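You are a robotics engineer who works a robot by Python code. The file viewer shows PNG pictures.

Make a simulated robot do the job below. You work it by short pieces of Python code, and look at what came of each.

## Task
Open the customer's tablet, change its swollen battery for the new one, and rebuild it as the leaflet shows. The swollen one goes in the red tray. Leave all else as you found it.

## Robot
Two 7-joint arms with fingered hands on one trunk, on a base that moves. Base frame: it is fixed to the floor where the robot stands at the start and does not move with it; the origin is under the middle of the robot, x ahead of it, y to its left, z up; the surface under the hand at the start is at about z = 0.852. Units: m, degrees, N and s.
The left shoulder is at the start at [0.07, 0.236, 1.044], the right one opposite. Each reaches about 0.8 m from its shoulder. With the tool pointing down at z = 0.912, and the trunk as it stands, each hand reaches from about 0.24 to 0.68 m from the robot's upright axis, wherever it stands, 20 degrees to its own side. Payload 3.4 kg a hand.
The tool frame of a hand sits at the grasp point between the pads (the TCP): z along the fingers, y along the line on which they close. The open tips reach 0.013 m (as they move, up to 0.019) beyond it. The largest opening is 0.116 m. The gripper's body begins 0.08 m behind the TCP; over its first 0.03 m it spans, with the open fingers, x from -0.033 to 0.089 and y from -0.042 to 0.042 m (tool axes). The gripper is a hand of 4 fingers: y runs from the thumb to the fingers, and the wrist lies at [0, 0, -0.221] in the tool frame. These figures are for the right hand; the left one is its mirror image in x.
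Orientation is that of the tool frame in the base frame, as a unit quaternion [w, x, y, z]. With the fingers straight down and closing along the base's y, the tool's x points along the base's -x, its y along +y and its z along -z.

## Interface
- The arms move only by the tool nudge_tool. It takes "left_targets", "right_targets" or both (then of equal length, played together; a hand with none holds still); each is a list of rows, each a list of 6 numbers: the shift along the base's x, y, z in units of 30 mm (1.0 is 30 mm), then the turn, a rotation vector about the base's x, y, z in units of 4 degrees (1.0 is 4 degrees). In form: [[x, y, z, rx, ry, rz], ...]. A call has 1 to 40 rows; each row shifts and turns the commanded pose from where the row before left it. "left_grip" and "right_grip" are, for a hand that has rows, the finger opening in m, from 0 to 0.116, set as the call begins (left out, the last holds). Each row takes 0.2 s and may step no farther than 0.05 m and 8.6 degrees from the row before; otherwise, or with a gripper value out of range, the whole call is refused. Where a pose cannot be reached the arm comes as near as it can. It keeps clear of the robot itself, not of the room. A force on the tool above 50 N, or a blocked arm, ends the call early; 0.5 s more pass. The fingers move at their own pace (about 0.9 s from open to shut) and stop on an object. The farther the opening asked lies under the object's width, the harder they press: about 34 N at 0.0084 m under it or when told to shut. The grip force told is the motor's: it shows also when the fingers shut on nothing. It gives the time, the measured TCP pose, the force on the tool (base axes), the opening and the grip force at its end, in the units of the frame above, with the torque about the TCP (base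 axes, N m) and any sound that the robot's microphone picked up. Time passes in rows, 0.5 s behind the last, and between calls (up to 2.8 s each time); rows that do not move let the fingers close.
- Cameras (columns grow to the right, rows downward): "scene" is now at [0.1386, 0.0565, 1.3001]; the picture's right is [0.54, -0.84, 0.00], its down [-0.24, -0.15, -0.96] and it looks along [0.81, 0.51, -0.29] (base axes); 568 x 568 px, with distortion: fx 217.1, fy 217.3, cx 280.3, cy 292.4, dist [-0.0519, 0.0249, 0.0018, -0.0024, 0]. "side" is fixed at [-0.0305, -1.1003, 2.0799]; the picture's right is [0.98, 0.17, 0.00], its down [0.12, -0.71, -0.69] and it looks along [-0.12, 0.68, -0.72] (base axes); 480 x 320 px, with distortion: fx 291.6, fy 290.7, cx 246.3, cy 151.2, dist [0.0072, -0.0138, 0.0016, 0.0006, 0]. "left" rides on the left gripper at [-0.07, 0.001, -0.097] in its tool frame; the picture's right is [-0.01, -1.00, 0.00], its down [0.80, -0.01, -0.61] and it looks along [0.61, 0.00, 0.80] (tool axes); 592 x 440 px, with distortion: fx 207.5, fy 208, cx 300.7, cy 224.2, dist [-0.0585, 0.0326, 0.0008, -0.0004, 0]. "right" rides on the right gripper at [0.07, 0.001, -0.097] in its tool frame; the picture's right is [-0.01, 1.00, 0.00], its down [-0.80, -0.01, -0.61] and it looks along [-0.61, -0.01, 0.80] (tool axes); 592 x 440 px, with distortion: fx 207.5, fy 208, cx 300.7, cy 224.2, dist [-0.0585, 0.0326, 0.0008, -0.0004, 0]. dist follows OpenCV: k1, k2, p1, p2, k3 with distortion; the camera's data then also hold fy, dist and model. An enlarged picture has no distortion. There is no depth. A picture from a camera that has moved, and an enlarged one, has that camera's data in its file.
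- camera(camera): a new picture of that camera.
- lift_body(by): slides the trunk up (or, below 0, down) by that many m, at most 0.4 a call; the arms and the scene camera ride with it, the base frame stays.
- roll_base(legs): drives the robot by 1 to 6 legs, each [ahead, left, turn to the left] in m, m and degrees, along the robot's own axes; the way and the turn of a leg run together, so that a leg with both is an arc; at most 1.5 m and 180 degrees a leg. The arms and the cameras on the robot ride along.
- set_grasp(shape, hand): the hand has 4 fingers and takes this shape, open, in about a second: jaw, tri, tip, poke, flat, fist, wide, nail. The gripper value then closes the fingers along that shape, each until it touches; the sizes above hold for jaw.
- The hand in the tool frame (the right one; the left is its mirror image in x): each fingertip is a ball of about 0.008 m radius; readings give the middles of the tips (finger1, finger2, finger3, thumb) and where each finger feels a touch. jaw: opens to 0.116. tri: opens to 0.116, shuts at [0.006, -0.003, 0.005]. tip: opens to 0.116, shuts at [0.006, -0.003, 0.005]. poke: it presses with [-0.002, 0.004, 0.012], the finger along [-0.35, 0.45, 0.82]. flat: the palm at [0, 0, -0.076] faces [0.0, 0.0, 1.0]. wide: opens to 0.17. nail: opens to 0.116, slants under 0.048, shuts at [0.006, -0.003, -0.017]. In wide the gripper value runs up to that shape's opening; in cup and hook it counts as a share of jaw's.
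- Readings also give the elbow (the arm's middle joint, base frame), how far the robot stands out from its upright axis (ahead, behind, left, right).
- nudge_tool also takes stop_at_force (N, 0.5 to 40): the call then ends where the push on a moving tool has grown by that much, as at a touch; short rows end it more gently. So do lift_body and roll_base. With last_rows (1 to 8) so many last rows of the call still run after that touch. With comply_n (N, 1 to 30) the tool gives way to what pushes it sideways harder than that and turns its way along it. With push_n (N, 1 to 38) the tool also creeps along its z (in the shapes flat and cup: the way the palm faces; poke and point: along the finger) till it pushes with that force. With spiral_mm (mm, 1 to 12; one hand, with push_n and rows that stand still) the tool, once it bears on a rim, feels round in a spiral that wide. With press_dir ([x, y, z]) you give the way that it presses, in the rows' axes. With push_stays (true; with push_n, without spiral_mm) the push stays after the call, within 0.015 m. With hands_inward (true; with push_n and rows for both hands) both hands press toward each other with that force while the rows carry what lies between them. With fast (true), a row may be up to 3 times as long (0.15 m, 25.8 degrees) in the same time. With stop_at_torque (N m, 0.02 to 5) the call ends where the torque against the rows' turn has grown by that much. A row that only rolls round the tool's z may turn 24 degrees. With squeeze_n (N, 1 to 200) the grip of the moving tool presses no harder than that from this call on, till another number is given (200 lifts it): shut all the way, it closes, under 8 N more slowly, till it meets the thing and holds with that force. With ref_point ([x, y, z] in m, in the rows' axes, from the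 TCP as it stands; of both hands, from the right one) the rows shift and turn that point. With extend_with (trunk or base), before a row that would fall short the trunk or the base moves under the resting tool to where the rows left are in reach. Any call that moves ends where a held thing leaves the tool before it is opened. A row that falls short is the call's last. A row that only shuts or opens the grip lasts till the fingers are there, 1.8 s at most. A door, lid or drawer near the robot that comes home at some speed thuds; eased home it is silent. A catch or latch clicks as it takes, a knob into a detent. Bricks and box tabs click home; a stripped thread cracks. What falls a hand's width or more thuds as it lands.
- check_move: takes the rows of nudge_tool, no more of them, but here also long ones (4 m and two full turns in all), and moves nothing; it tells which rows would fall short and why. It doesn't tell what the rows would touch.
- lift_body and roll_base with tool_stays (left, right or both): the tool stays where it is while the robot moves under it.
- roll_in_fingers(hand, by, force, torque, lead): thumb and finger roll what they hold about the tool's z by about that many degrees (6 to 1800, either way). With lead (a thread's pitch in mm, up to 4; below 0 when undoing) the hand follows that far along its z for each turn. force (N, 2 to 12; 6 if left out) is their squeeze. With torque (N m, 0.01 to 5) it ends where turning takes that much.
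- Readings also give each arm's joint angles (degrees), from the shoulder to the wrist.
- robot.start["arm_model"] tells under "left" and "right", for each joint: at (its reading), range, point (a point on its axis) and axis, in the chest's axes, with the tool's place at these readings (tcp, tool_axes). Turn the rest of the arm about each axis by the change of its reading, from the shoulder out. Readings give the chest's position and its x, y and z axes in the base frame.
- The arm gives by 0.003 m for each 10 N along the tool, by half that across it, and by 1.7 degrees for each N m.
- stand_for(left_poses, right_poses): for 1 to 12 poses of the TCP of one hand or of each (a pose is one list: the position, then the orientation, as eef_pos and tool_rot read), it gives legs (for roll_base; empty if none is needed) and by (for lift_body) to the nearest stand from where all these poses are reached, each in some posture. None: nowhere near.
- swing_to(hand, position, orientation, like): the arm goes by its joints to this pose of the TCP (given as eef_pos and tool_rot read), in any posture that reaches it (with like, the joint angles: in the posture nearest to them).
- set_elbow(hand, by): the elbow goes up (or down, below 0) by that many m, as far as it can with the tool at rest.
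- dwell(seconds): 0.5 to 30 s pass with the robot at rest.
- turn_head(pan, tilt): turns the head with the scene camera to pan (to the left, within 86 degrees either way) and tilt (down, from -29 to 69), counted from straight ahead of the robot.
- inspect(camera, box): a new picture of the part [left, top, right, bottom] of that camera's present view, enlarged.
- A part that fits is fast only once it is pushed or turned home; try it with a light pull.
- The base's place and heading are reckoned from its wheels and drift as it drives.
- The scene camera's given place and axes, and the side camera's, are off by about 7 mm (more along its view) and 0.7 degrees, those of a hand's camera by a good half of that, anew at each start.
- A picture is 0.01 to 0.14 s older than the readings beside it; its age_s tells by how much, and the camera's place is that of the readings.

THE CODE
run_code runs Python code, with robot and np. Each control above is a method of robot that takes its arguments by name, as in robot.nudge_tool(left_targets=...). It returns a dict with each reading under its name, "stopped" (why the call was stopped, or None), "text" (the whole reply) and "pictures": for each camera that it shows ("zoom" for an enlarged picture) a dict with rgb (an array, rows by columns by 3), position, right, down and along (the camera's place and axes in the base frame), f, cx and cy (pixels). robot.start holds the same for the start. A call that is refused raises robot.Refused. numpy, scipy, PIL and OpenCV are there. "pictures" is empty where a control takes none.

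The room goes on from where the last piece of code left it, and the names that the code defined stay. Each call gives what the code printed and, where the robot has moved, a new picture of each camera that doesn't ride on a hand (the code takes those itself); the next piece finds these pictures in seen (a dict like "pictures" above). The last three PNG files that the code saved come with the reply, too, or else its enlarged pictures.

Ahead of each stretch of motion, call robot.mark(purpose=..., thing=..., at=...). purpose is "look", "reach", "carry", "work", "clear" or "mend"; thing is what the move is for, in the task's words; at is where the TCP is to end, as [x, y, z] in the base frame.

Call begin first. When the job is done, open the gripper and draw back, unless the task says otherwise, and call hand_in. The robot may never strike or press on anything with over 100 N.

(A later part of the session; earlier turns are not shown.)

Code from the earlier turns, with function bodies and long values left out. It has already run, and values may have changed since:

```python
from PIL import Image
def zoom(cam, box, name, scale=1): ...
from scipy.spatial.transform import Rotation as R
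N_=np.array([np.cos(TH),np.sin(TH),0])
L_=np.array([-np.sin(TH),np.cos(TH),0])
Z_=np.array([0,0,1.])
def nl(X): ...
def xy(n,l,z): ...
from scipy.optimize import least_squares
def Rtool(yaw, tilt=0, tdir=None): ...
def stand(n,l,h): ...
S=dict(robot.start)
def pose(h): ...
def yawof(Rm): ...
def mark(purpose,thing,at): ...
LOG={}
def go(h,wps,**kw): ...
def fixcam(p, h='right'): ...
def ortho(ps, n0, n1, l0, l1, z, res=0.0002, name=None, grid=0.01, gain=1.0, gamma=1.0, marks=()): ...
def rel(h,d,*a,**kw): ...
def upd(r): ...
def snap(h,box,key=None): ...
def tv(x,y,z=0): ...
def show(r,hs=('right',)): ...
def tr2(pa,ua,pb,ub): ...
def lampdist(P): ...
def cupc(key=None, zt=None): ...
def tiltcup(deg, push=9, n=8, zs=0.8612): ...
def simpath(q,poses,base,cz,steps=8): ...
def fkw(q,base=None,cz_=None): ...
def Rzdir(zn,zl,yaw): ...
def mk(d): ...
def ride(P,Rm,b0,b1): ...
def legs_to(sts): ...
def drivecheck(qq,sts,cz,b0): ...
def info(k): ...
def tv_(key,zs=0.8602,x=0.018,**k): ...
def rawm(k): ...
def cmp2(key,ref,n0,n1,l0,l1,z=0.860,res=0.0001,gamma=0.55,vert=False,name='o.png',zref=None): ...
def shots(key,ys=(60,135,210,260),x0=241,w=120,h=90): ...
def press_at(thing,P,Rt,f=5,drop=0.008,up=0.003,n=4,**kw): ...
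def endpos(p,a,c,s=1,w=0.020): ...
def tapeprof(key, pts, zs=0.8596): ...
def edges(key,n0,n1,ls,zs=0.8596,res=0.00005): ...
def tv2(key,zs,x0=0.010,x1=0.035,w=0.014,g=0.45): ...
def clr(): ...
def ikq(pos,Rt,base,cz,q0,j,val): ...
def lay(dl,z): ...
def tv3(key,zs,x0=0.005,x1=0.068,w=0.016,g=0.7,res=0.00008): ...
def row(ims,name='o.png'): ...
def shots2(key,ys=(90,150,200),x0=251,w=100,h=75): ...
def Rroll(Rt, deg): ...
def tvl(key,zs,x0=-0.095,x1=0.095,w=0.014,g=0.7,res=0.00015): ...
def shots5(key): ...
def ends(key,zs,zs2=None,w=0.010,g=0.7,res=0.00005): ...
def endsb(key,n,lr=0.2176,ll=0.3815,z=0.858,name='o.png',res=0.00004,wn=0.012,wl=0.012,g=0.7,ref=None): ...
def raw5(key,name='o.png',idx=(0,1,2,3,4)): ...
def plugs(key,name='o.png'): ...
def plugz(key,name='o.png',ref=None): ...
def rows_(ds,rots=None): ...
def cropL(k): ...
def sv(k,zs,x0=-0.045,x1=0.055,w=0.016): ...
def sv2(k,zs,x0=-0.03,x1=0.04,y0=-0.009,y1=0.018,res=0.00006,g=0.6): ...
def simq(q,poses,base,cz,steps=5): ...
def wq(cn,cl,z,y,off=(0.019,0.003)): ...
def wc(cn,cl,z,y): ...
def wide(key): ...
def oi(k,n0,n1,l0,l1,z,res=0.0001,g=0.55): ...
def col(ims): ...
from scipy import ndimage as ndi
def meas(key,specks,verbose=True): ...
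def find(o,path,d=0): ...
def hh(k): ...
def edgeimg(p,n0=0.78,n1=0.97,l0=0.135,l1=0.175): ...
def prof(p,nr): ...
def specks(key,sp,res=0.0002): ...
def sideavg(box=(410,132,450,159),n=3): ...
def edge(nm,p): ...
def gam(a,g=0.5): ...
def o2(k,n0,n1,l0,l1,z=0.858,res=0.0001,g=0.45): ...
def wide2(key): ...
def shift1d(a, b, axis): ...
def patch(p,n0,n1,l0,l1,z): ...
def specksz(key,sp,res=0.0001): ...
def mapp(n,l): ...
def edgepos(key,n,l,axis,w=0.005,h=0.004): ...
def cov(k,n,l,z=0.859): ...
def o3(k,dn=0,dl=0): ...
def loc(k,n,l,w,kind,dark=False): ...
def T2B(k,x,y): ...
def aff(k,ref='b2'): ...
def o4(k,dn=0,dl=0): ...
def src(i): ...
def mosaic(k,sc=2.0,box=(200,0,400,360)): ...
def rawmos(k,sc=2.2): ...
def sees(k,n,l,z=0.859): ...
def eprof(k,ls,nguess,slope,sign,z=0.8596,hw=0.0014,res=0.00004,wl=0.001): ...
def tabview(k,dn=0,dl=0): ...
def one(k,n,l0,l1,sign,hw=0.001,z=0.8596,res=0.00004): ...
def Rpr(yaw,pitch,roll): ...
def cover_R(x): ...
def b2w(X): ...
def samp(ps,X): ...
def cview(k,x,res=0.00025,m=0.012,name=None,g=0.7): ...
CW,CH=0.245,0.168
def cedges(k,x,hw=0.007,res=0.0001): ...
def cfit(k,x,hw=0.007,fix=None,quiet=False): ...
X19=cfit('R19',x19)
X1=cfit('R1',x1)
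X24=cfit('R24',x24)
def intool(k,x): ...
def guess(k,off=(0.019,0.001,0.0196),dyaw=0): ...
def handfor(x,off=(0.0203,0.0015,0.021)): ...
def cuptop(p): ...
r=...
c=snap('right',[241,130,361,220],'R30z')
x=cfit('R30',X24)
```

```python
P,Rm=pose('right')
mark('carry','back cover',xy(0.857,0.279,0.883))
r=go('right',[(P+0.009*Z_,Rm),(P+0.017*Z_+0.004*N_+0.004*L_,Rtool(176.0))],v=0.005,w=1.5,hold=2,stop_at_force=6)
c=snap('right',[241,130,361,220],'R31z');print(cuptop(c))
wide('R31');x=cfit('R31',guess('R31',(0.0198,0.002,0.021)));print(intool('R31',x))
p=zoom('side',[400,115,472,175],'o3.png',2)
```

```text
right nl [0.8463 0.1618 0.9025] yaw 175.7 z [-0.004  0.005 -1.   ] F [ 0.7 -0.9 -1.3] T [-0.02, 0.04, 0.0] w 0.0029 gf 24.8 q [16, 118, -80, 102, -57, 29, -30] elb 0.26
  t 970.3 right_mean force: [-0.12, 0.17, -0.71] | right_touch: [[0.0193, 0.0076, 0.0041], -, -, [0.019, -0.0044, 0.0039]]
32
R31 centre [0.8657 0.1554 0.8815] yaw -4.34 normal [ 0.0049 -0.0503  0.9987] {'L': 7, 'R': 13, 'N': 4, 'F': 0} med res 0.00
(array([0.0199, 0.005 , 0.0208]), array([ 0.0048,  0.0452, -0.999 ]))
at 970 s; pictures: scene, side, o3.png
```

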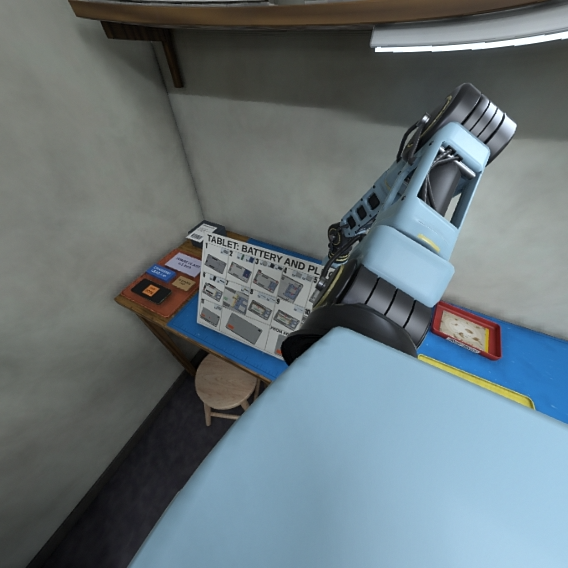

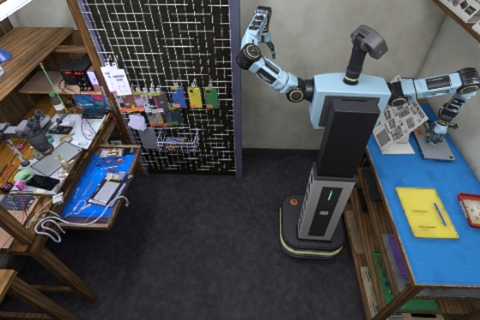

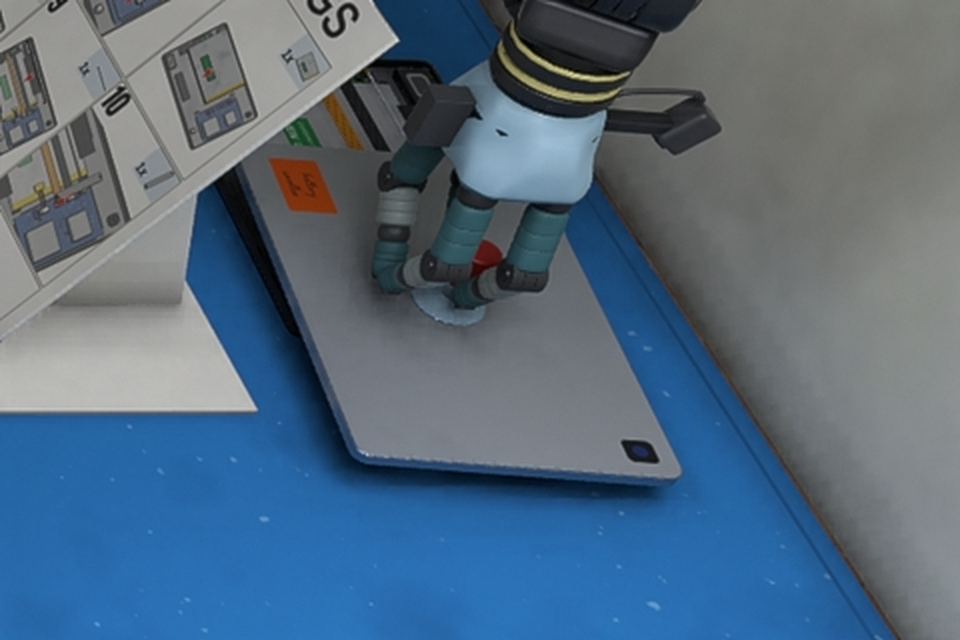

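```python
Bw=np.stack([N_,L_,Z_],1)
def handto(k,x,xt):
    P,Rm=LOG[k][0]['pose'];Rc=Bw@cover_R(x);t=Rm.T@(b2w(x[:3])-P);Rr=Rm.T@Rc
    Rt=Bw@cover_R(xt)@Rr.T;return b2w(np.array(xt[:3]))-Rt@t,Rt
W=[handto('R31',x,[0.876,0.235,0.880,-2.0,0,0]),handto('R31',x,[0.877,0.2755,0.8735,-1.58,0,0])]
b=S['robot x, y, heading'];cz=S['chest position'][2];q=S['right_joint angles'];print(simq(q,W,b,cz),nl(W[-1][0]))
r=go('right',W,v=0.014,w=2,hold=2,stop_at_force=5);print(clr(),lampdist(np.array(S['right_elbow'])))
c=snap('right',[241,130,361,220],'R32z');print(cuptop(c))
wide('R32');x=cfit('R32',np.array([0.877,0.2755,0.8735,-1.58,0,0]));print(intool('R32',x))
col([o2(k,0.73,0.83,0.06,0.48,z=0.8525,res=0.0003,g=0.7) for k in('R32','R1','R2')]).save('o2.png')
p=zoom('side',[405,118,453,150],'o3.png',2)
```

```text
({'err': np.float64(0.0), 'clr': np.float64(0.127), 'lamp': np.float64(0.119), 'jump': 7, 'mar': 31}, [array([ 12., 107., -62.,  92., -69.,  45., -18.]), array([ 13.,  99., -54.,  86., -76.,  53., -15.])]) [0.8572 0.282  0.894 ]
right nl [0.8578 0.2824 0.8949] yaw 178.4 z [ 0.006 -0.05  -0.999] F [ 0.1  0.1 -1.5] T [-0.01, -0.01, 0.0] w 0.0028 gf 25.0 q [10, 99, -52, 85, -75, 52, -15] elb 0.19
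  t 976.0 right_mean force: [0.02, 0.51, -1.08] | right_touch: [[0.019, 0.0078, 0.0039], -, -, [0.0185, -0.0035, 0.0043]]
0.129 0.1719114948547478
32
R32 centre [0.8776 0.2786 0.8744] yaw -1.63 normal [-0.0016  0.0163  0.9999] {'L': 12, 'R': 13, 'N': 4, 'F': 0} med res 0.00
(array([0.0197, 0.0022, 0.0208]), array([ 0.0053,  0.0341, -0.9994]))
at 976 s; pictures: scene, side, o2.png, o3.png
```

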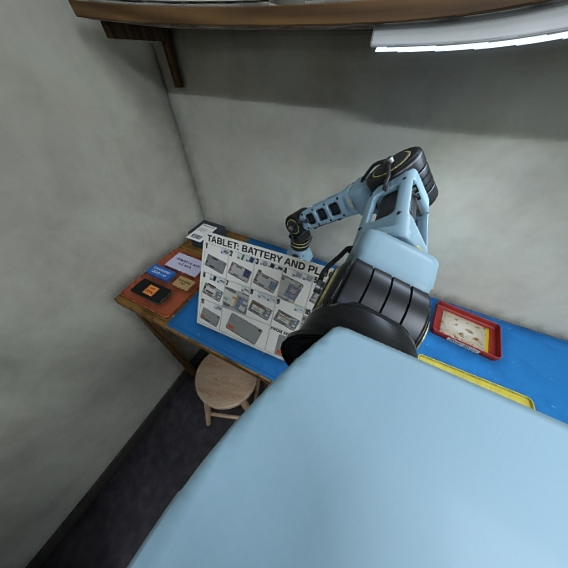

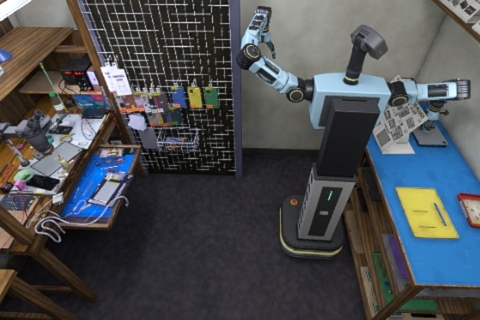

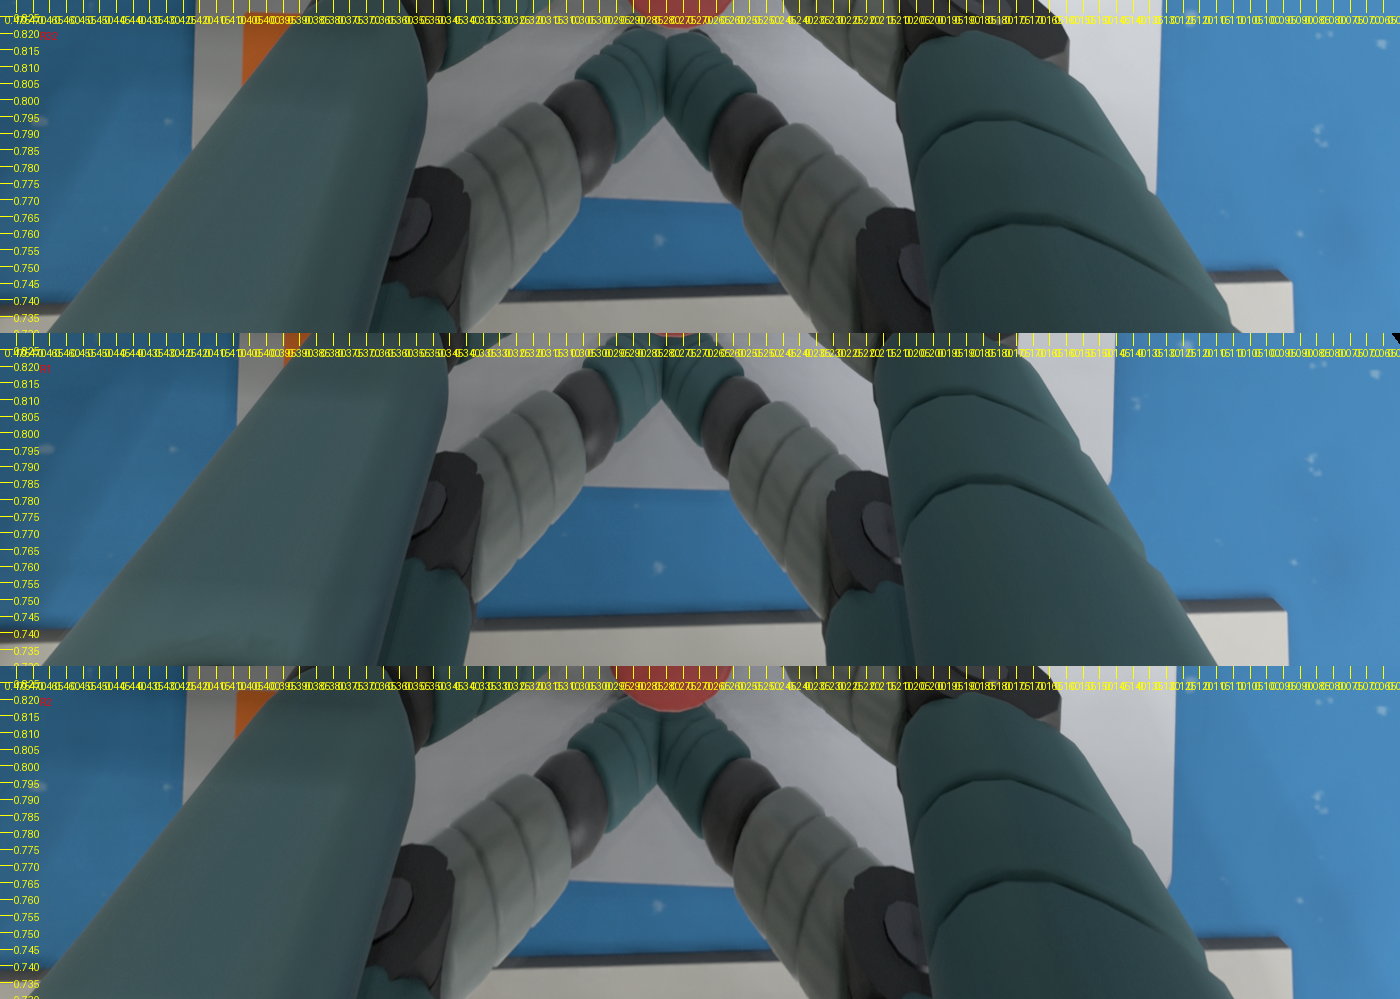

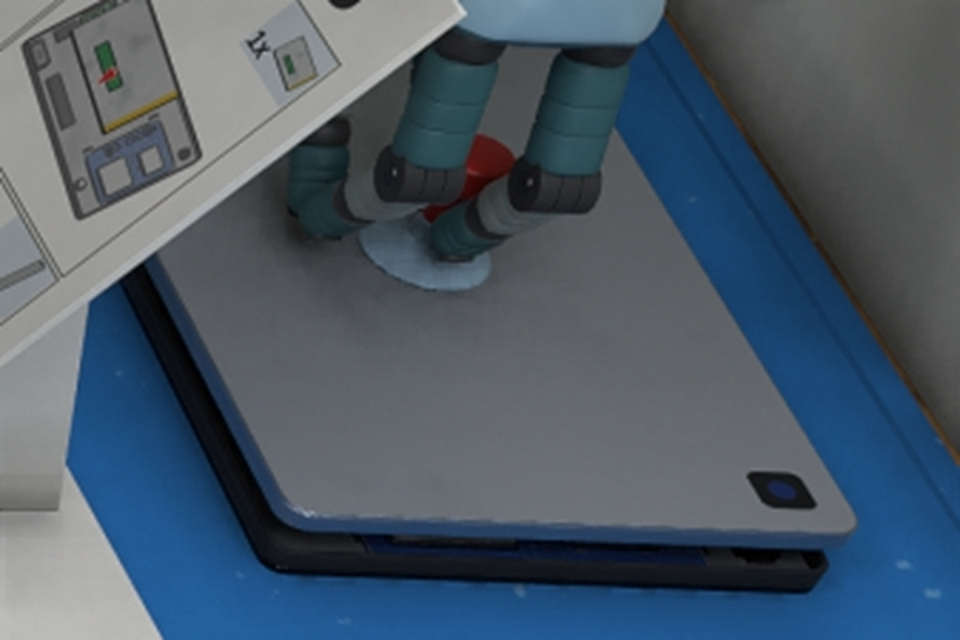

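```python
def cuppts(k,x):
    Rc=cover_R(x);pts=[]
    for a_ in np.radians(np.arange(-66,67,6)):
        t=np.arange(0.014,0.024,0.00005);d=np.array([np.cos(a_),np.sin(a_),0]);e=np.array([-np.sin(a_),np.cos(a_),0])
        T=t[:,None,None]*d+np.arange(-0.0004,0.0005,0.0002)[None,:,None]*e
        im=samp(LOG[k],b2w(T@Rc.T+x[:3])).mean(1);s=ndi.gaussian_filter1d(im[:,0],3);i=int(np.argmax(np.gradient(s)))
        pts.append(t[i]*d@Rc.T+x[:3])
    return pts
def onplane(X,C,y):
    Rc=cover_R(y);nn=Rc[:,2];d=X-C;return Rc.T@(C+d*((y[:3]-C)@nn)/(d@nn)-y[:3])
for k,xx in(('R1',X1),('R19',X19)):
    C=nl(fixcam(LOG[k][0])['position']);T=np.array([onplane(X,C,xx) for X in cuppts(k,xx)])
    s=least_squares(lambda c:(np.hypot(T[:,0]-c[0],T[:,1]-c[1])-c[2])*1e3,[0,0,0.019],loss='soft_l1',f_scale=0.1);print(k,s.x.round(5),np.median(np.abs(s.fun)).round(3))
    if k=='R1': CUPC=s.x
def cfit2(k,x):
    C=nl(fixcam(LOG[k][0])['position']);pts=cedges(k,x,0.004);cp=cuppts(k,x)
    def res_(y):
        o=[]
        for sd,X in pts:
            T=onplane(X,C,y);o.append({'L':T[1]-CW/2,'R':T[1]+CW/2,'N':T[0]+CH/2,'F':T[0]-CH/2}[sd])
        for X in cp:
            T=onplane(X,C,y);o.append(np.hypot(T[0]-CUPC[0],T[1]-CUPC[1])-CUPC[2])
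        return np.array(o)*1e3
    s=least_squares(res_,x,loss='soft_l1',f_scale=0.1,x_scale=[1e-3,1e-3,1e-3,.3,.3,.3]);x=s.x
    print(k,'centre',x[:3].round(4),'yaw %.2f'%x[3],'normal',cover_R(x)[:,2].round(4),'med res %.2f'%np.median(np.abs(s.fun)),intool(k,x));return x
x32=cfit2('R32',x);_=cfit2('R1',X1)
def spot(k,n,l,z=0.852):
    for it in range(3):
        im=ortho(LOG[k],n-0.005,n+0.005,l-0.005,l+0.005,z,0.0001).astype(float)[...,0];im=ndi.gaussian_filter(im,3);w=np.clip(im-np.median(im)-0.4*(im.max()-np.median(im)),0,None)
        i,j=ndi.center_of_mass(w);n,l=n+0.005-(i+.5)*1e-4,l+0.005-(j+.5)*1e-4
    return np.array([n,l])
SP=[(0.7585,0.2825),(0.79,0.084),(0.794,0.4295),(0.817,0.0645),(0.7595,0.09)]
for k in('R1','R32'): print(k,[spot(k,*s_).round(4) for s_ in SP])
```

```text
R1 [-0.0017  0.0008  0.0201] 0.048
R19 [-0.0012  0.0004  0.0197] 0.068
R32 centre [0.8776 0.2781 0.8745] yaw -1.62 normal [-0.0017  0.0128  0.9999] med res 0.01 (array([0.0198, 0.0026, 0.0208]), array([ 0.0054,  0.0376, -0.9993]))
R1 centre [0.877  0.2754 0.8609] yaw -1.58 normal [ 0.0025 -0.0006  1.    ] med res 0.00 (array([0.0188, 0.0016, 0.0181]), array([ 0.0079,  0.0063, -0.9999]))
R1 [array([0.759 , 0.2824]), array([0.7905, 0.0854]), array([0.7946, 0.4288]), array([0.8173, 0.0666]), array([0.7605, 0.091 ])]
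R32 [array([0.7574, 0.2822]), array([0.7894, 0.0836]), array([0.7931, 0.4301]), array([0.8165, 0.0647]), array([0.7592, 0.0892])]
at 976 s; pictures: none, as the robot has not moved
```

```python
xt=np.array(X1);xt[2]=0.8695
T,Rt=handto('R32',x32,xt);print(nl(T),nl(Rt[:,2]))
r=go('right',[(T,Rt)],n=3,hold=2,stop_at_force=3)
wide('R33');x33=cfit2('R33',xt)
print([ (spot('R33',*s_)-spot('R1',*s_)).round(4) for s_ in SP])
p=zoom('side',[405,118,453,150],'o3.png',2);Image.new('RGB',(8,8)).save('o2.png')
```

```text
[0.8572 0.2793 0.8901] [ 0.0019 -0.0371 -0.9993]
right nl [0.8575 0.2791 0.8903] yaw 178.4 z [ 0.004 -0.034 -0.999] F [ 0.   0.8 -0.9] T [0.02, 0.04, -0.02] w 0.0023 gf 25.2 q [9, 100, -53, 86, -73, 50, -16] elb 0.20
  t 977.2 right_mean force: [-0.23, 0.34, -1.08] | right_touch: [[0.019, 0.008, 0.0045], -, -, [0.0194, -0.0043, 0.0041]]
R33 centre [0.8773 0.2751 0.8695] yaw -1.64 normal [0.0005 0.0173 0.9998] med res 0.03 (array([0.0198, 0.0028, 0.0211]), array([ 0.0053,  0.0162, -0.9999]))
[array([-0.0012, -0.0005]), array([-0.0007, -0.002 ]), array([-0.0011,  0.0009]), array([-0.0005, -0.002 ]), array([-0.001 , -0.0019])]
at 977 s; pictures: scene, side, o3.png, o2.png
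```

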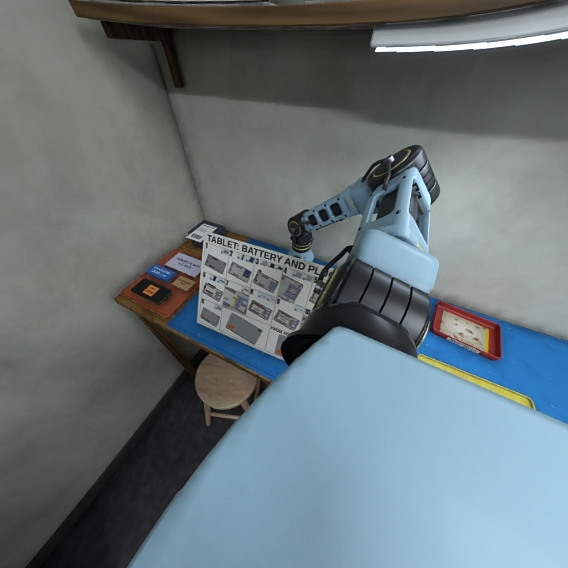

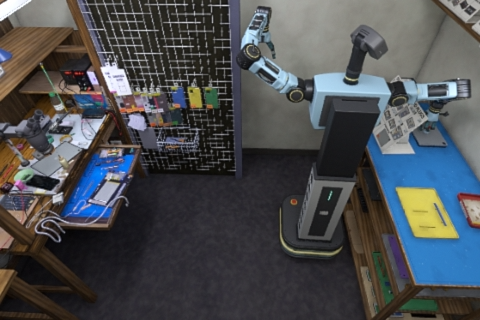

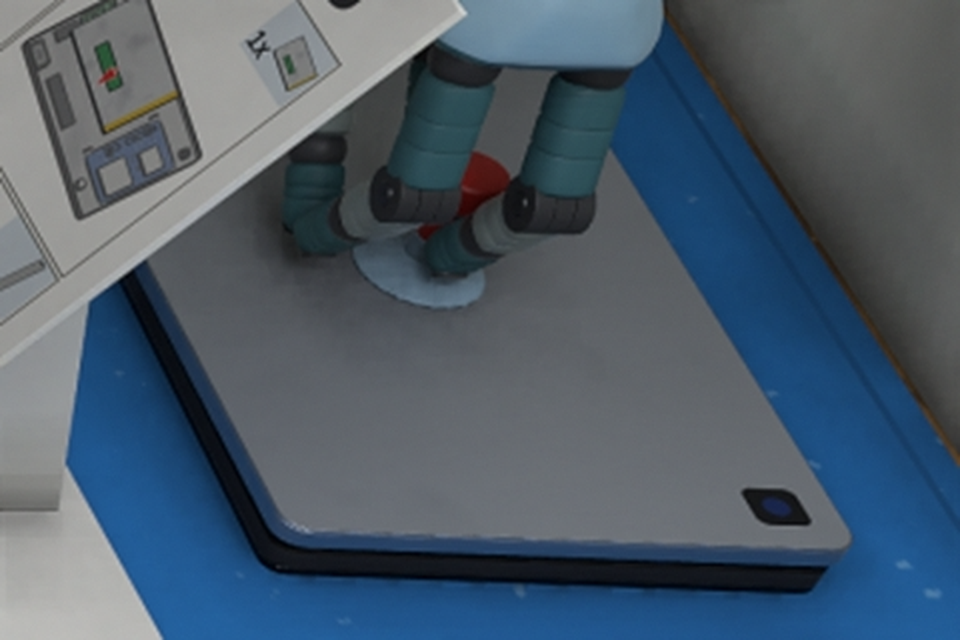

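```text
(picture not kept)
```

```python
P,Rm=pose('right');piv=Rm@np.array([0.0198,0.0028,0.021])
Rt=R.from_rotvec(N_*np.radians(1.2)).as_matrix()@Rm;print(nl(Rt[:,2]))
T=P+piv-Rt@np.array([0.0198,0.0028,0.021])
mark('work','back cover, press it home',T-0.009*Z_)
r=go('right',[(T-0.002*Z_,Rt)],n=2,stop_at_force=2)
r=rel('right',[0,0,-0.010],8,stop_at_force=2.0)
wide('R34');x34=cfit2('R34',X1)
print([ (spot('R34',*s_)-spot('R1',*s_)).round(4) for s_ in SP])
p=zoom('side',[405,118,453,150],'o3.png',2);edge('placed',sideavg());hh('R34')
```

```text
[ 0.0044 -0.0127 -0.9999]
right nl [0.8572 0.2787 0.8881] yaw 178.4 z [ 0.003 -0.014 -1.   ] F [-0.   0.4 -1.6] T [-0.02, 0.03, -0.02] w 0.0023 gf 24.9 q [9, 100, -54, 86, -72, 47, -17] elb 0.19
  t 978.1 right_touch: [[0.0189, 0.0077, 0.004], -, -, [0.0193, -0.0038, 0.0037]]
right nl [0.8569 0.2788 0.8834] yaw 178.4 z [ 0.002 -0.015 -1.   ] F [ 0.1  0.7 -1.2] T [0.02, 0.0, -0.02] w 0.0022 gf 25.2 q [9, 100, -54, 86, -72, 47, -17] elb 0.19
  t 979.9 right_touch: [[0.0188, 0.0082, 0.0037], -, -, [0.0197, -0.0037, 0.0039]] | stopped in row 6 (right hand): the force on the tool changed by as much as was asked
R34 centre [0.8766 0.2751 0.8624] yaw -1.63 normal [0.0018 0.0015 1.    ] med res 0.03 (array([0.0198, 0.0028, 0.0211]), array([ 0.0038,  0.0134, -0.9999]))
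[array([-0.0022,  0.0003]), array([-0.0024, -0.002 ]), array([-0.0016,  0.0018]), array([-0.0017, -0.0021]), array([-0.0024, -0.0019])]
placed ['total 8.41 band 2.39', 'total 8.62 band 2.32']
R34 H 129.4 h 11.01
at 980 s; pictures: scene, side, o3.png
```

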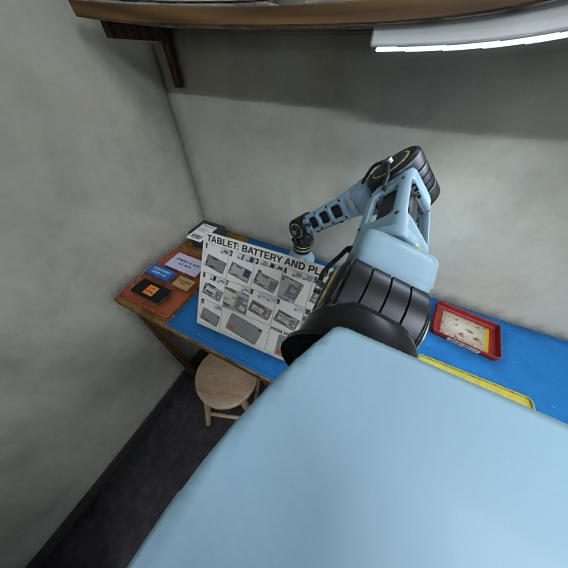

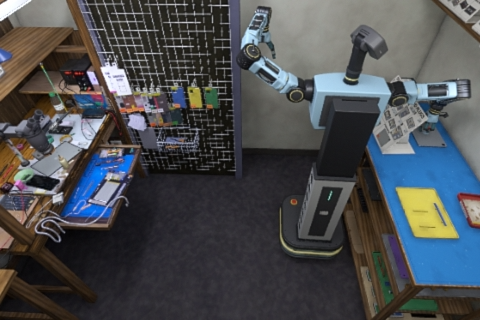

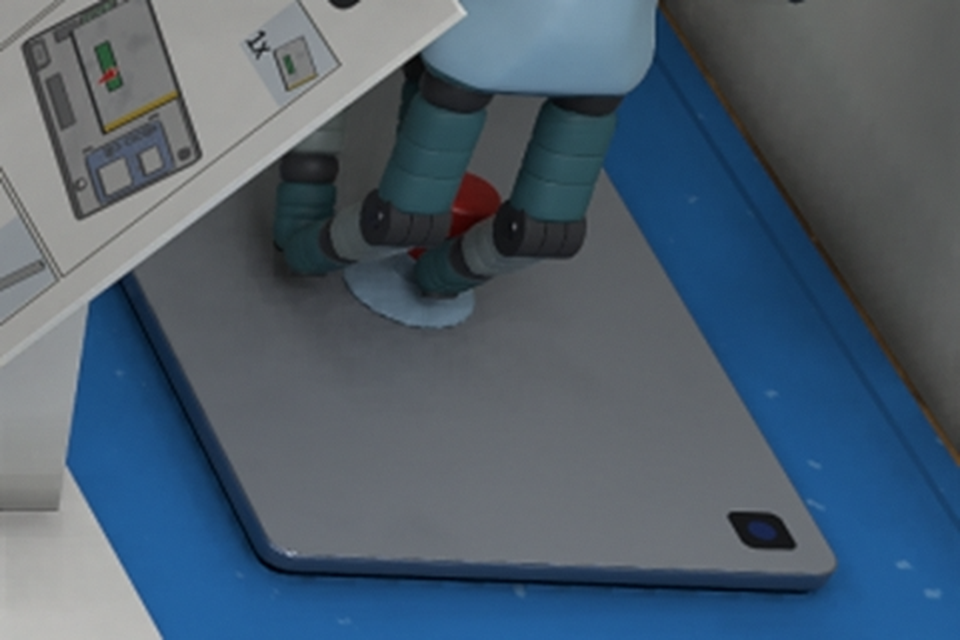

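```python
P,Rm=pose('right');PU=(P.copy(),Rm.copy())
mark('work','press the cover home and roll the suction cup off',P+xy(0,-0.011,0.006))
r=tiltcup(-26,push=8,n=12,zs=0.8622)
print(clr(),lampdist(np.array(S['right_elbow'])))
a=snap('right',[221,110,381,230],'R35z')
p=zoom('side',[405,118,453,150],'o3.png',2);edge('tilted',sideavg())
row([Image.fromarray(a['rgb']),Image.fromarray(LOG['C23']['rgb'])],'o2.png')
```

```text
right nl [0.8571 0.2684 0.8838] yaw 178.9 z [ 0.021  0.425 -0.905] F [0.3 2.  9.5] T [-0.07, -0.21, 0.03] w 0.0039 gf 25.2 q [37, 109, -94, 95, -31, 15, -62] elb 0.22
  t 983.6 right_mean force: [-0.68, 1.74, 8.87] | right_touch: [[0.0189, 0.0049, 0.0036], -, -, [0.0185, -0.0086, 0.0026]] | heard: snap
[[0.0195, 0.0089, 0.0023], [-0.0191, 0.0059, 0.0045], [-0.0189, -0.0039, 0.0035], [0.0192, -0.0114, 0.0054]] [-0.1037 -0.1956  0.03  ]
0.118 0.15906226482523528
tilted ['total 8.22 band 2.34', 'total 8.48 band 2.26']
at 984 s; pictures: scene, side, o3.png, o2.png
```

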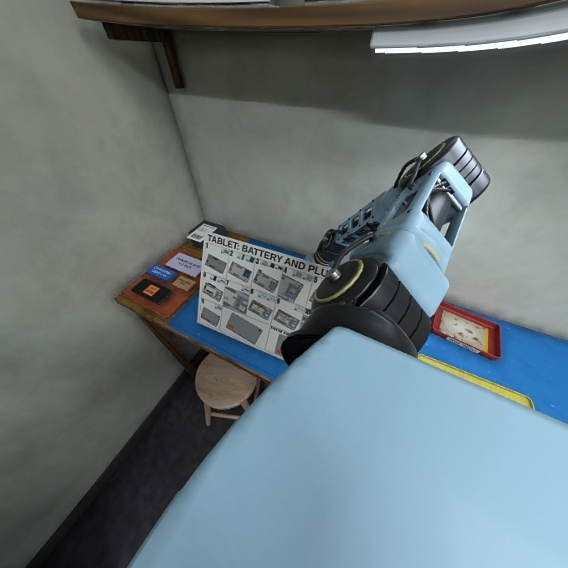

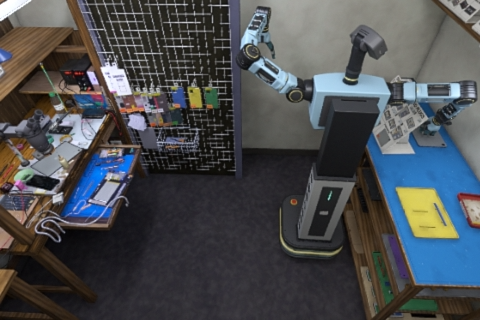

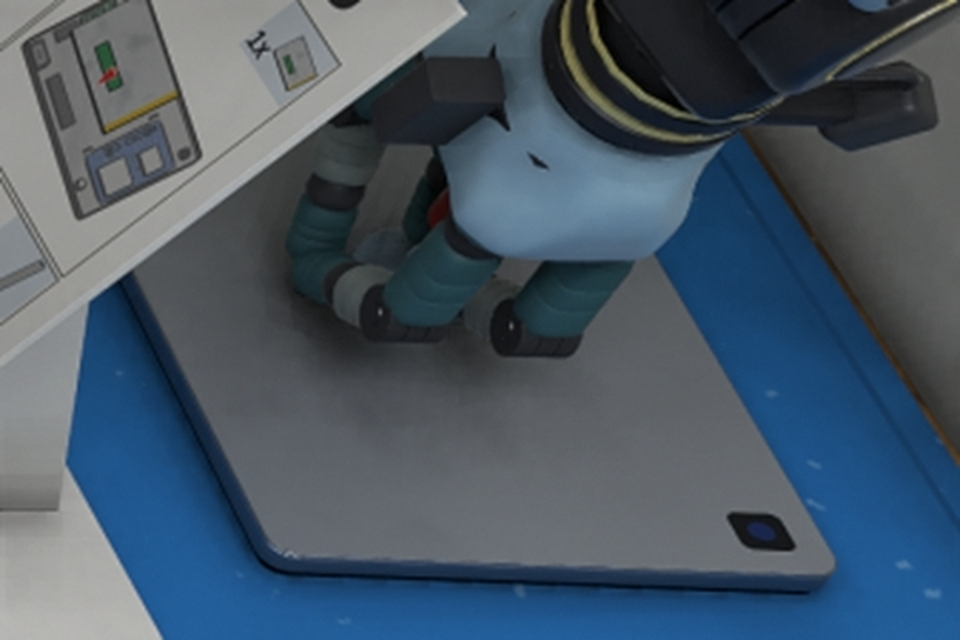

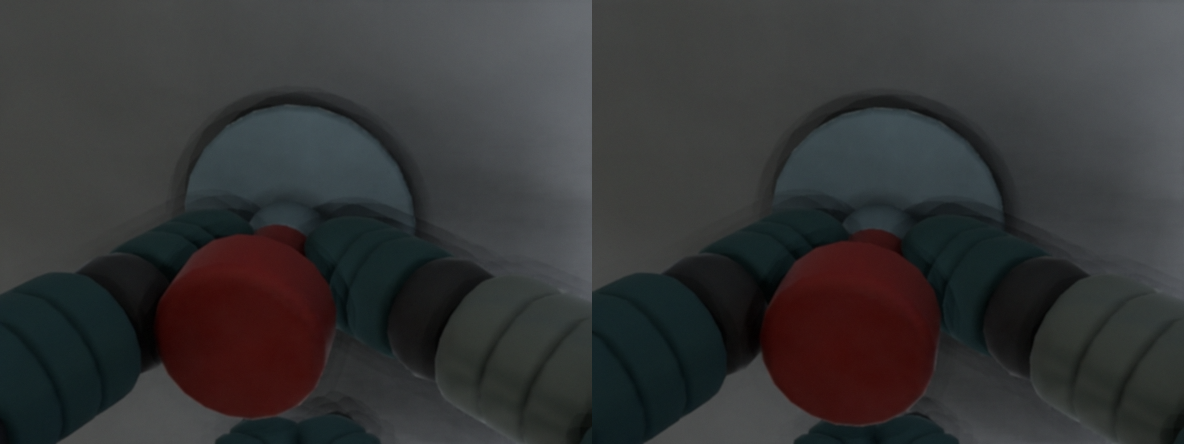

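```python
mark('clear','back cover',pose('right')[0]+0.009*Z_)
r=rel('right',0.001*L_+0.0095*Z_,7,hold=4,stop_at_force=14)
print('POP' if 'pop' in r['text'] else 'no pop')
a=snap('right',[221,110,381,230],'R36z');Image.fromarray(a['rgb']).save('o2.png')
p=zoom('side',[405,118,453,150],'o3.png',2);edge('unloaded',sideavg())
```

```text
right nl [0.8581 0.2691 0.8893] yaw 178.8 z [ 0.015  0.424 -0.905] F [-1.1 -0.   0. ] T [0.0, 0.02, 0.01] w 0.0037 gf 25.3 q [36, 110, -93, 96, -31, 16, -61] elb 0.22
  t 986.0 right_mean force: [-0.17, 0.22, -0.13] | right_touch: [[0.0185, 0.0079, 0.004], -, -, [0.0195, -0.0039, 0.0038]]
no pop
unloaded ['total 8.22 band 2.34', 'total 8.49 band 2.26']
at 986 s; pictures: scene, side, o2.png, o3.png
```

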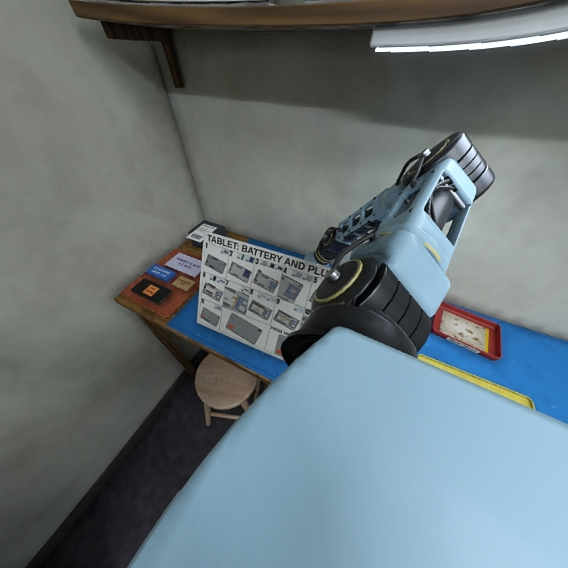

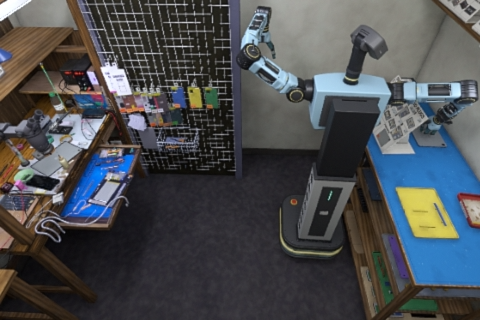

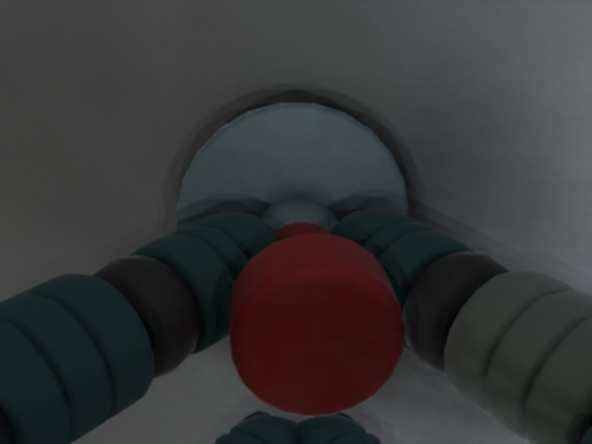

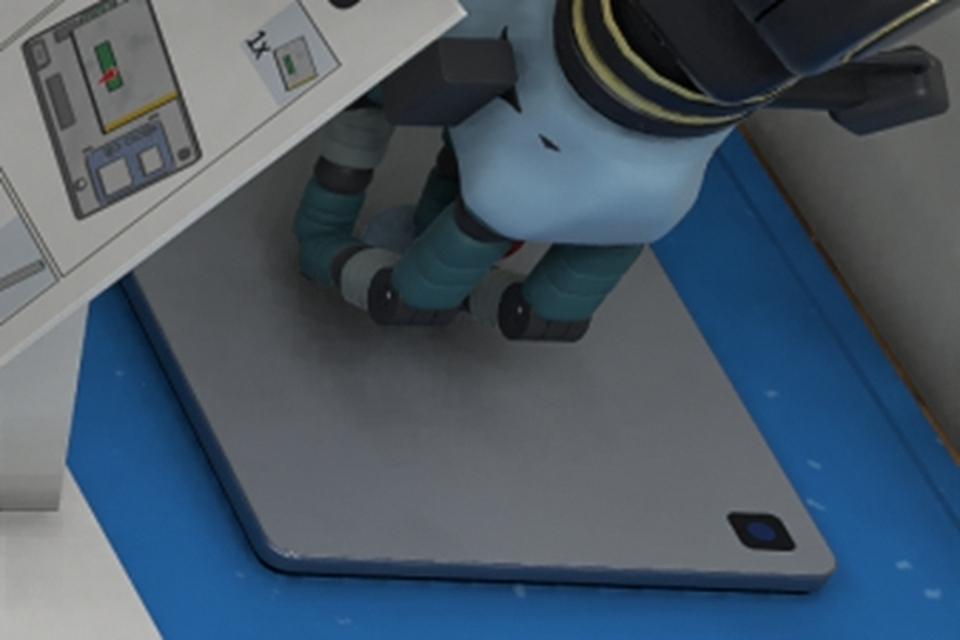

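```python
b=S['robot x, y, heading'];cz=S['chest position'][2];q=S['right_joint angles'];P,Rm=pose('right')
W=[(P+0.012*Z_,Rm),wq(0.90,0.255,0.925,180)]
inf,qs=simq(q,W,b,cz);print(inf,qs);q1=qs[-1]
for st in [(0.188,-0.047,63),(0.185,-0.058,55),(0.18,-0.08,39)]:
    P1,R1=ride(*W[-1],b,stand(*st));print(st,nl(P1).round(3),round(yawof(R1)))
    for yw in (150,130,110,90):
        print('  ',yw,simq(q1,[wq(0.697,-0.208,0.905,yw),wq(0.697,-0.208,0.874,yw),wq(0.697,-0.208,0.98,yw)],stand(*st),cz))
drivecheck(q1,[stand(0.195,-0.015,86),stand(0.185,-0.058,55)],cz,b)
p=zoom('side',[385,180,480,243],'o3.png',2);Image.fromarray(LOG['cup1']['rgb']).save('o2.png')
```

```text
{'err': np.float64(0.0), 'clr': np.float64(0.122), 'lamp': np.float64(0.132), 'jump': 23, 'mar': 34} [array([ 34., 112., -90.,  98., -33.,  17., -59.]), array([ 15., 107., -61.,  87., -65.,  49., -26.])]
(0.188, -0.047, 63) [ 0.869 -0.09   0.925] 155
   150 ({'err': np.float64(0.001), 'clr': np.float64(0.232), 'lamp': np.float64(0.166), 'jump': 23, 'mar': 0}, [array([  4., 129., -87., 127., -72.,   6., -13.]), array([   5.,  122.,  -89.,  123., -100.,    7.,   14.]), array([ 22., 146., -91., 133., -62.,  24., -28.])])
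   130 ({'err': np.float64(0.001), 'clr': np.float64(0.232), 'lamp': np.float64(0.164), 'jump': 29, 'mar': 1}, [array([  2., 129., -85., 126., -66.,   6.,   2.]), array([  2., 122., -86., 122., -95.,   6.,  30.]), array([ 24., 145., -91., 133., -65.,  26.,  -5.])])
   110 ({'err': np.float64(0.001), 'clr': np.float64(0.233), 'lamp': np.float64(0.16), 'jump': 9, 'mar': 2}, [array([  0., 128., -83., 125., -59.,   7.,  16.]), array([-10., 122., -77., 121., -59.,   1.,  19.]), array([ 20., 144., -89., 132., -60.,  25.,  12.])])
   90 ({'err': np.float64(0.001), 'clr': np.float64(0.234), 'lamp': np.float64(0.161), 'jump': 10, 'mar': 2}, [array([ -0., 128., -82., 124., -52.,   7.,  29.]), array([ -8., 122., -78., 120., -52.,   3.,  32.]), array([ 16., 144., -87., 130., -54.,  23.,  27.])])
(0.185, -0.058, 55) [ 0.853 -0.195  0.925] 147
   150 ({'err': np.float64(0.0), 'clr': np.float64(0.283), 'lamp': np.float64(0.199), 'jump': 11, 'mar': 8}, [array([  6., 124., -72., 127., -91.,  21.,   6.]), array([   5.,  117.,  -73.,  123., -100.,   21.,   14.]), array([ 20., 138., -75., 134., -73.,  32., -11.])])
   130 ({'err': np.float64(0.0), 'clr': np.float64(0.279), 'lamp': np.float64(0.194), 'jump': 14, 'mar': 8}, [array([  3., 124., -69., 126., -89.,  20.,  26.]), array([  2., 118., -69., 122., -98.,  20.,  34.]), array([ 18., 138., -72., 133., -72.,  31.,   9.])])
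   110 ({'err': np.float64(0.0), 'clr': np.float64(0.276), 'lamp': np.float64(0.188), 'jump': 16, 'mar': 9}, [array([ -1., 125., -66., 125., -85.,  19.,  43.]), array([ -4., 118., -65., 121., -95.,  18.,  52.]), array([ 16., 137., -71., 132., -69.,  30.,  27.])])
   90 ({'err': np.float64(0.0), 'clr': np.float64(0.276), 'lamp': np.float64(0.178), 'jump': 18, 'mar': 8}, [array([ -7., 126., -62., 124., -77.,  16.,  58.]), array([-13., 120., -59., 120., -88.,  14.,  68.]), array([ 12., 138., -69., 130., -65.,  29.,  44.])])
(0.18, -0.08, 39) [ 0.784 -0.396  0.925] 131
   150 ({'err': np.float64(0.0), 'clr': np.float64(0.283), 'lamp': np.float64(0.282), 'jump': 5, 'mar': 16}, [array([  11.,   97.,  -45.,  120., -103.,   58.,   10.]), array([   9.,   91.,  -46.,  117., -107.,   57.,   10.]), array([ 18., 108., -42., 127., -90.,  61.,   7.])])
   130 ({'err': np.float64(0.0), 'clr': np.float64(0.279), 'lamp': np.float64(0.281), 'jump': 7, 'mar': 17}, [array([  11.,   95.,  -44.,  119., -103.,   59.,   29.]), array([   9.,   90.,  -45.,  115., -107.,   59.,   29.]), array([ 17., 106., -41., 126., -90.,  63.,  27.])])
   110 ({'err': np.float64(0.0), 'clr': np.float64(0.276), 'lamp': np.float64(0.281), 'jump': 9, 'mar': 19}, [array([  11.,   94.,  -42.,  118., -103.,   61.,   48.]), array([   9.,   89.,  -44.,  114., -107.,   60.,   48.]), array([ 17., 104., -39., 124., -91.,  64.,  46.])])
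   90 ({'err': np.float64(0.0), 'clr': np.float64(0.276), 'lamp': np.float64(0.281), 'jump': 12, 'mar': 21}, [array([  11.,   93.,  -42.,  116., -102.,   62.,   67.]), array([   9.,   88.,  -43.,  113., -107.,   61.,   67.]), array([ 17., 103., -39., 122., -90.,  65.,  65.])])
[0.869 0.243 0.922] clr 0.146 lamp 0.148 [0.74 0.05 1.34]
[0.859 0.231 0.922] clr 0.137 lamp 0.153 [0.73 0.04 1.34]
[0.848 0.219 0.922] clr 0.128 lamp 0.160 [0.72 0.03 1.34]
[0.837 0.208 0.922] clr 0.118 lamp 0.167 [0.71 0.02 1.34]
[0.859 0.108 0.922] clr 0.133 lamp 0.168 [ 0.7  -0.06  1.34]
[0.868 0.007 0.922] clr 0.175 lamp 0.176 [ 0.69 -0.14  1.34]
[ 0.866 -0.096  0.922] clr 0.240 lamp 0.191 [ 0.67 -0.22  1.34]
[ 0.85  -0.198  0.922] clr 0.317 lamp 0.214 [ 0.64 -0.29  1.34]
at 986 s; pictures: o3.png, o2.png
```

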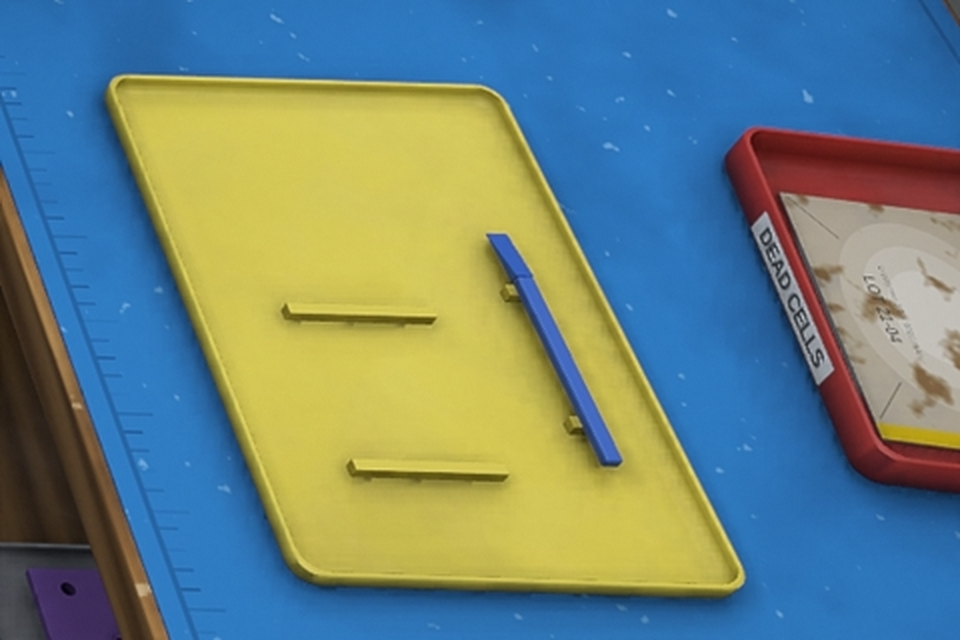

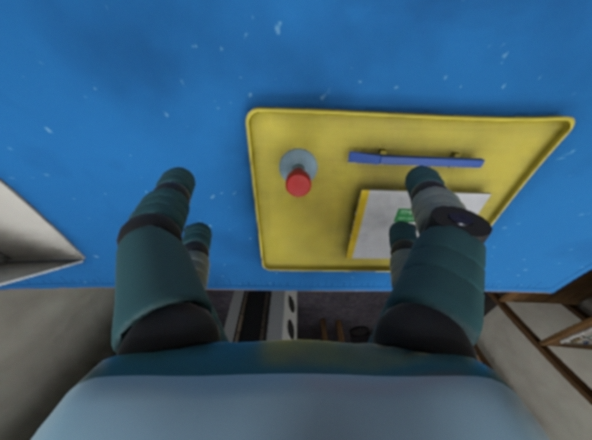

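```python
st=(0.185,-0.058,53)
inf,qs=simq(q1,[wq(0.697,-0.208,0.905,176),wq(0.697,-0.208,0.874,176),wq(0.697,-0.208,0.96,176)],stand(*st),cz);print(inf,qs)
assert inf['err']<0.005
mark('carry','suction cup back to the yellow tray',wq(0.697,-0.208,0.876,176)[0])
r=go('right',W,v=0.015,w=6,hold=1);print(clr())
c=snap('right',[241,130,361,220],'R37z');print(cuptop(c))
wide('R37');ortho(LOG['R37'],0.76,0.98,0.12,0.43,0.8615,0.0003,'o2.png',gamma=0.8,grid=0.02)
edge('clear',sideavg());p=zoom('side',[405,118,453,150],'o3.png',2)
assert 'pop' not in r['text'] and 24<cuptop(c)<48
legs=legs_to([stand(0.195,-0.015,86),stand(*st)]);print(legs)
r=upd(robot.roll_base(legs=legs));show(r);print(S['robot x, y, heading'])
wide('R38');ortho(LOG['R38'],0.58,0.92,-0.40,-0.05,0.855,0.0004,'o.png',gamma=0.8,grid=0.02,marks=[(0.697,-0.208)]);0
```

```text
{'err': np.float64(0.0), 'clr': np.float64(0.291), 'lamp': np.float64(0.21), 'jump': 10, 'mar': 10} [array([ 10., 123., -73., 127., -93.,  24., -19.]), array([   9.,  116.,  -74.,  123., -101.,   24.,  -13.]), array([ 18., 133., -74., 133., -80.,  30., -32.])]
right nl [0.8806 0.257  0.9252] yaw 179.8 z [-0.003  0.004 -1.   ] F [0.7 0.3 0.1] T [-0.02, 0.03, -0.01] w 0.0039 gf 24.8 q [4, 110, -55, 87, -57, 44, -30] elb 0.24
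  t 987.8 right_touch: [[0.0193, 0.0084, 0.003], -, -, [0.0196, -0.0036, 0.0038]]
0.16
37
clear ['total 8.25 band 2.35', 'total 8.52 band 2.27']
[[-0.031274557418999774, 0.04761948824467599, -1.5999999999999943], [-0.044389998017828926, -0.0057716410676228, -33.0]]
right nl [ 0.8465 -0.2213  0.9253] yaw 144.9 z [ 0.     0.003 -1.   ] F [ 0.7 -0.9 -0.5] T [-0.03, 0.01, 0.02] w 0.0035 gf 25.2 q [4, 110, -55, 87, -57, 44, -29] elb 0.46
  t 990.5 right_touch: [[0.0188, 0.0081, 0.0035], -, -, [0.0187, -0.0038, 0.0035]]
[0.189, -0.0278, 62.3]
at 990 s; pictures: scene, side, o2.png, o3.png, o.png
```

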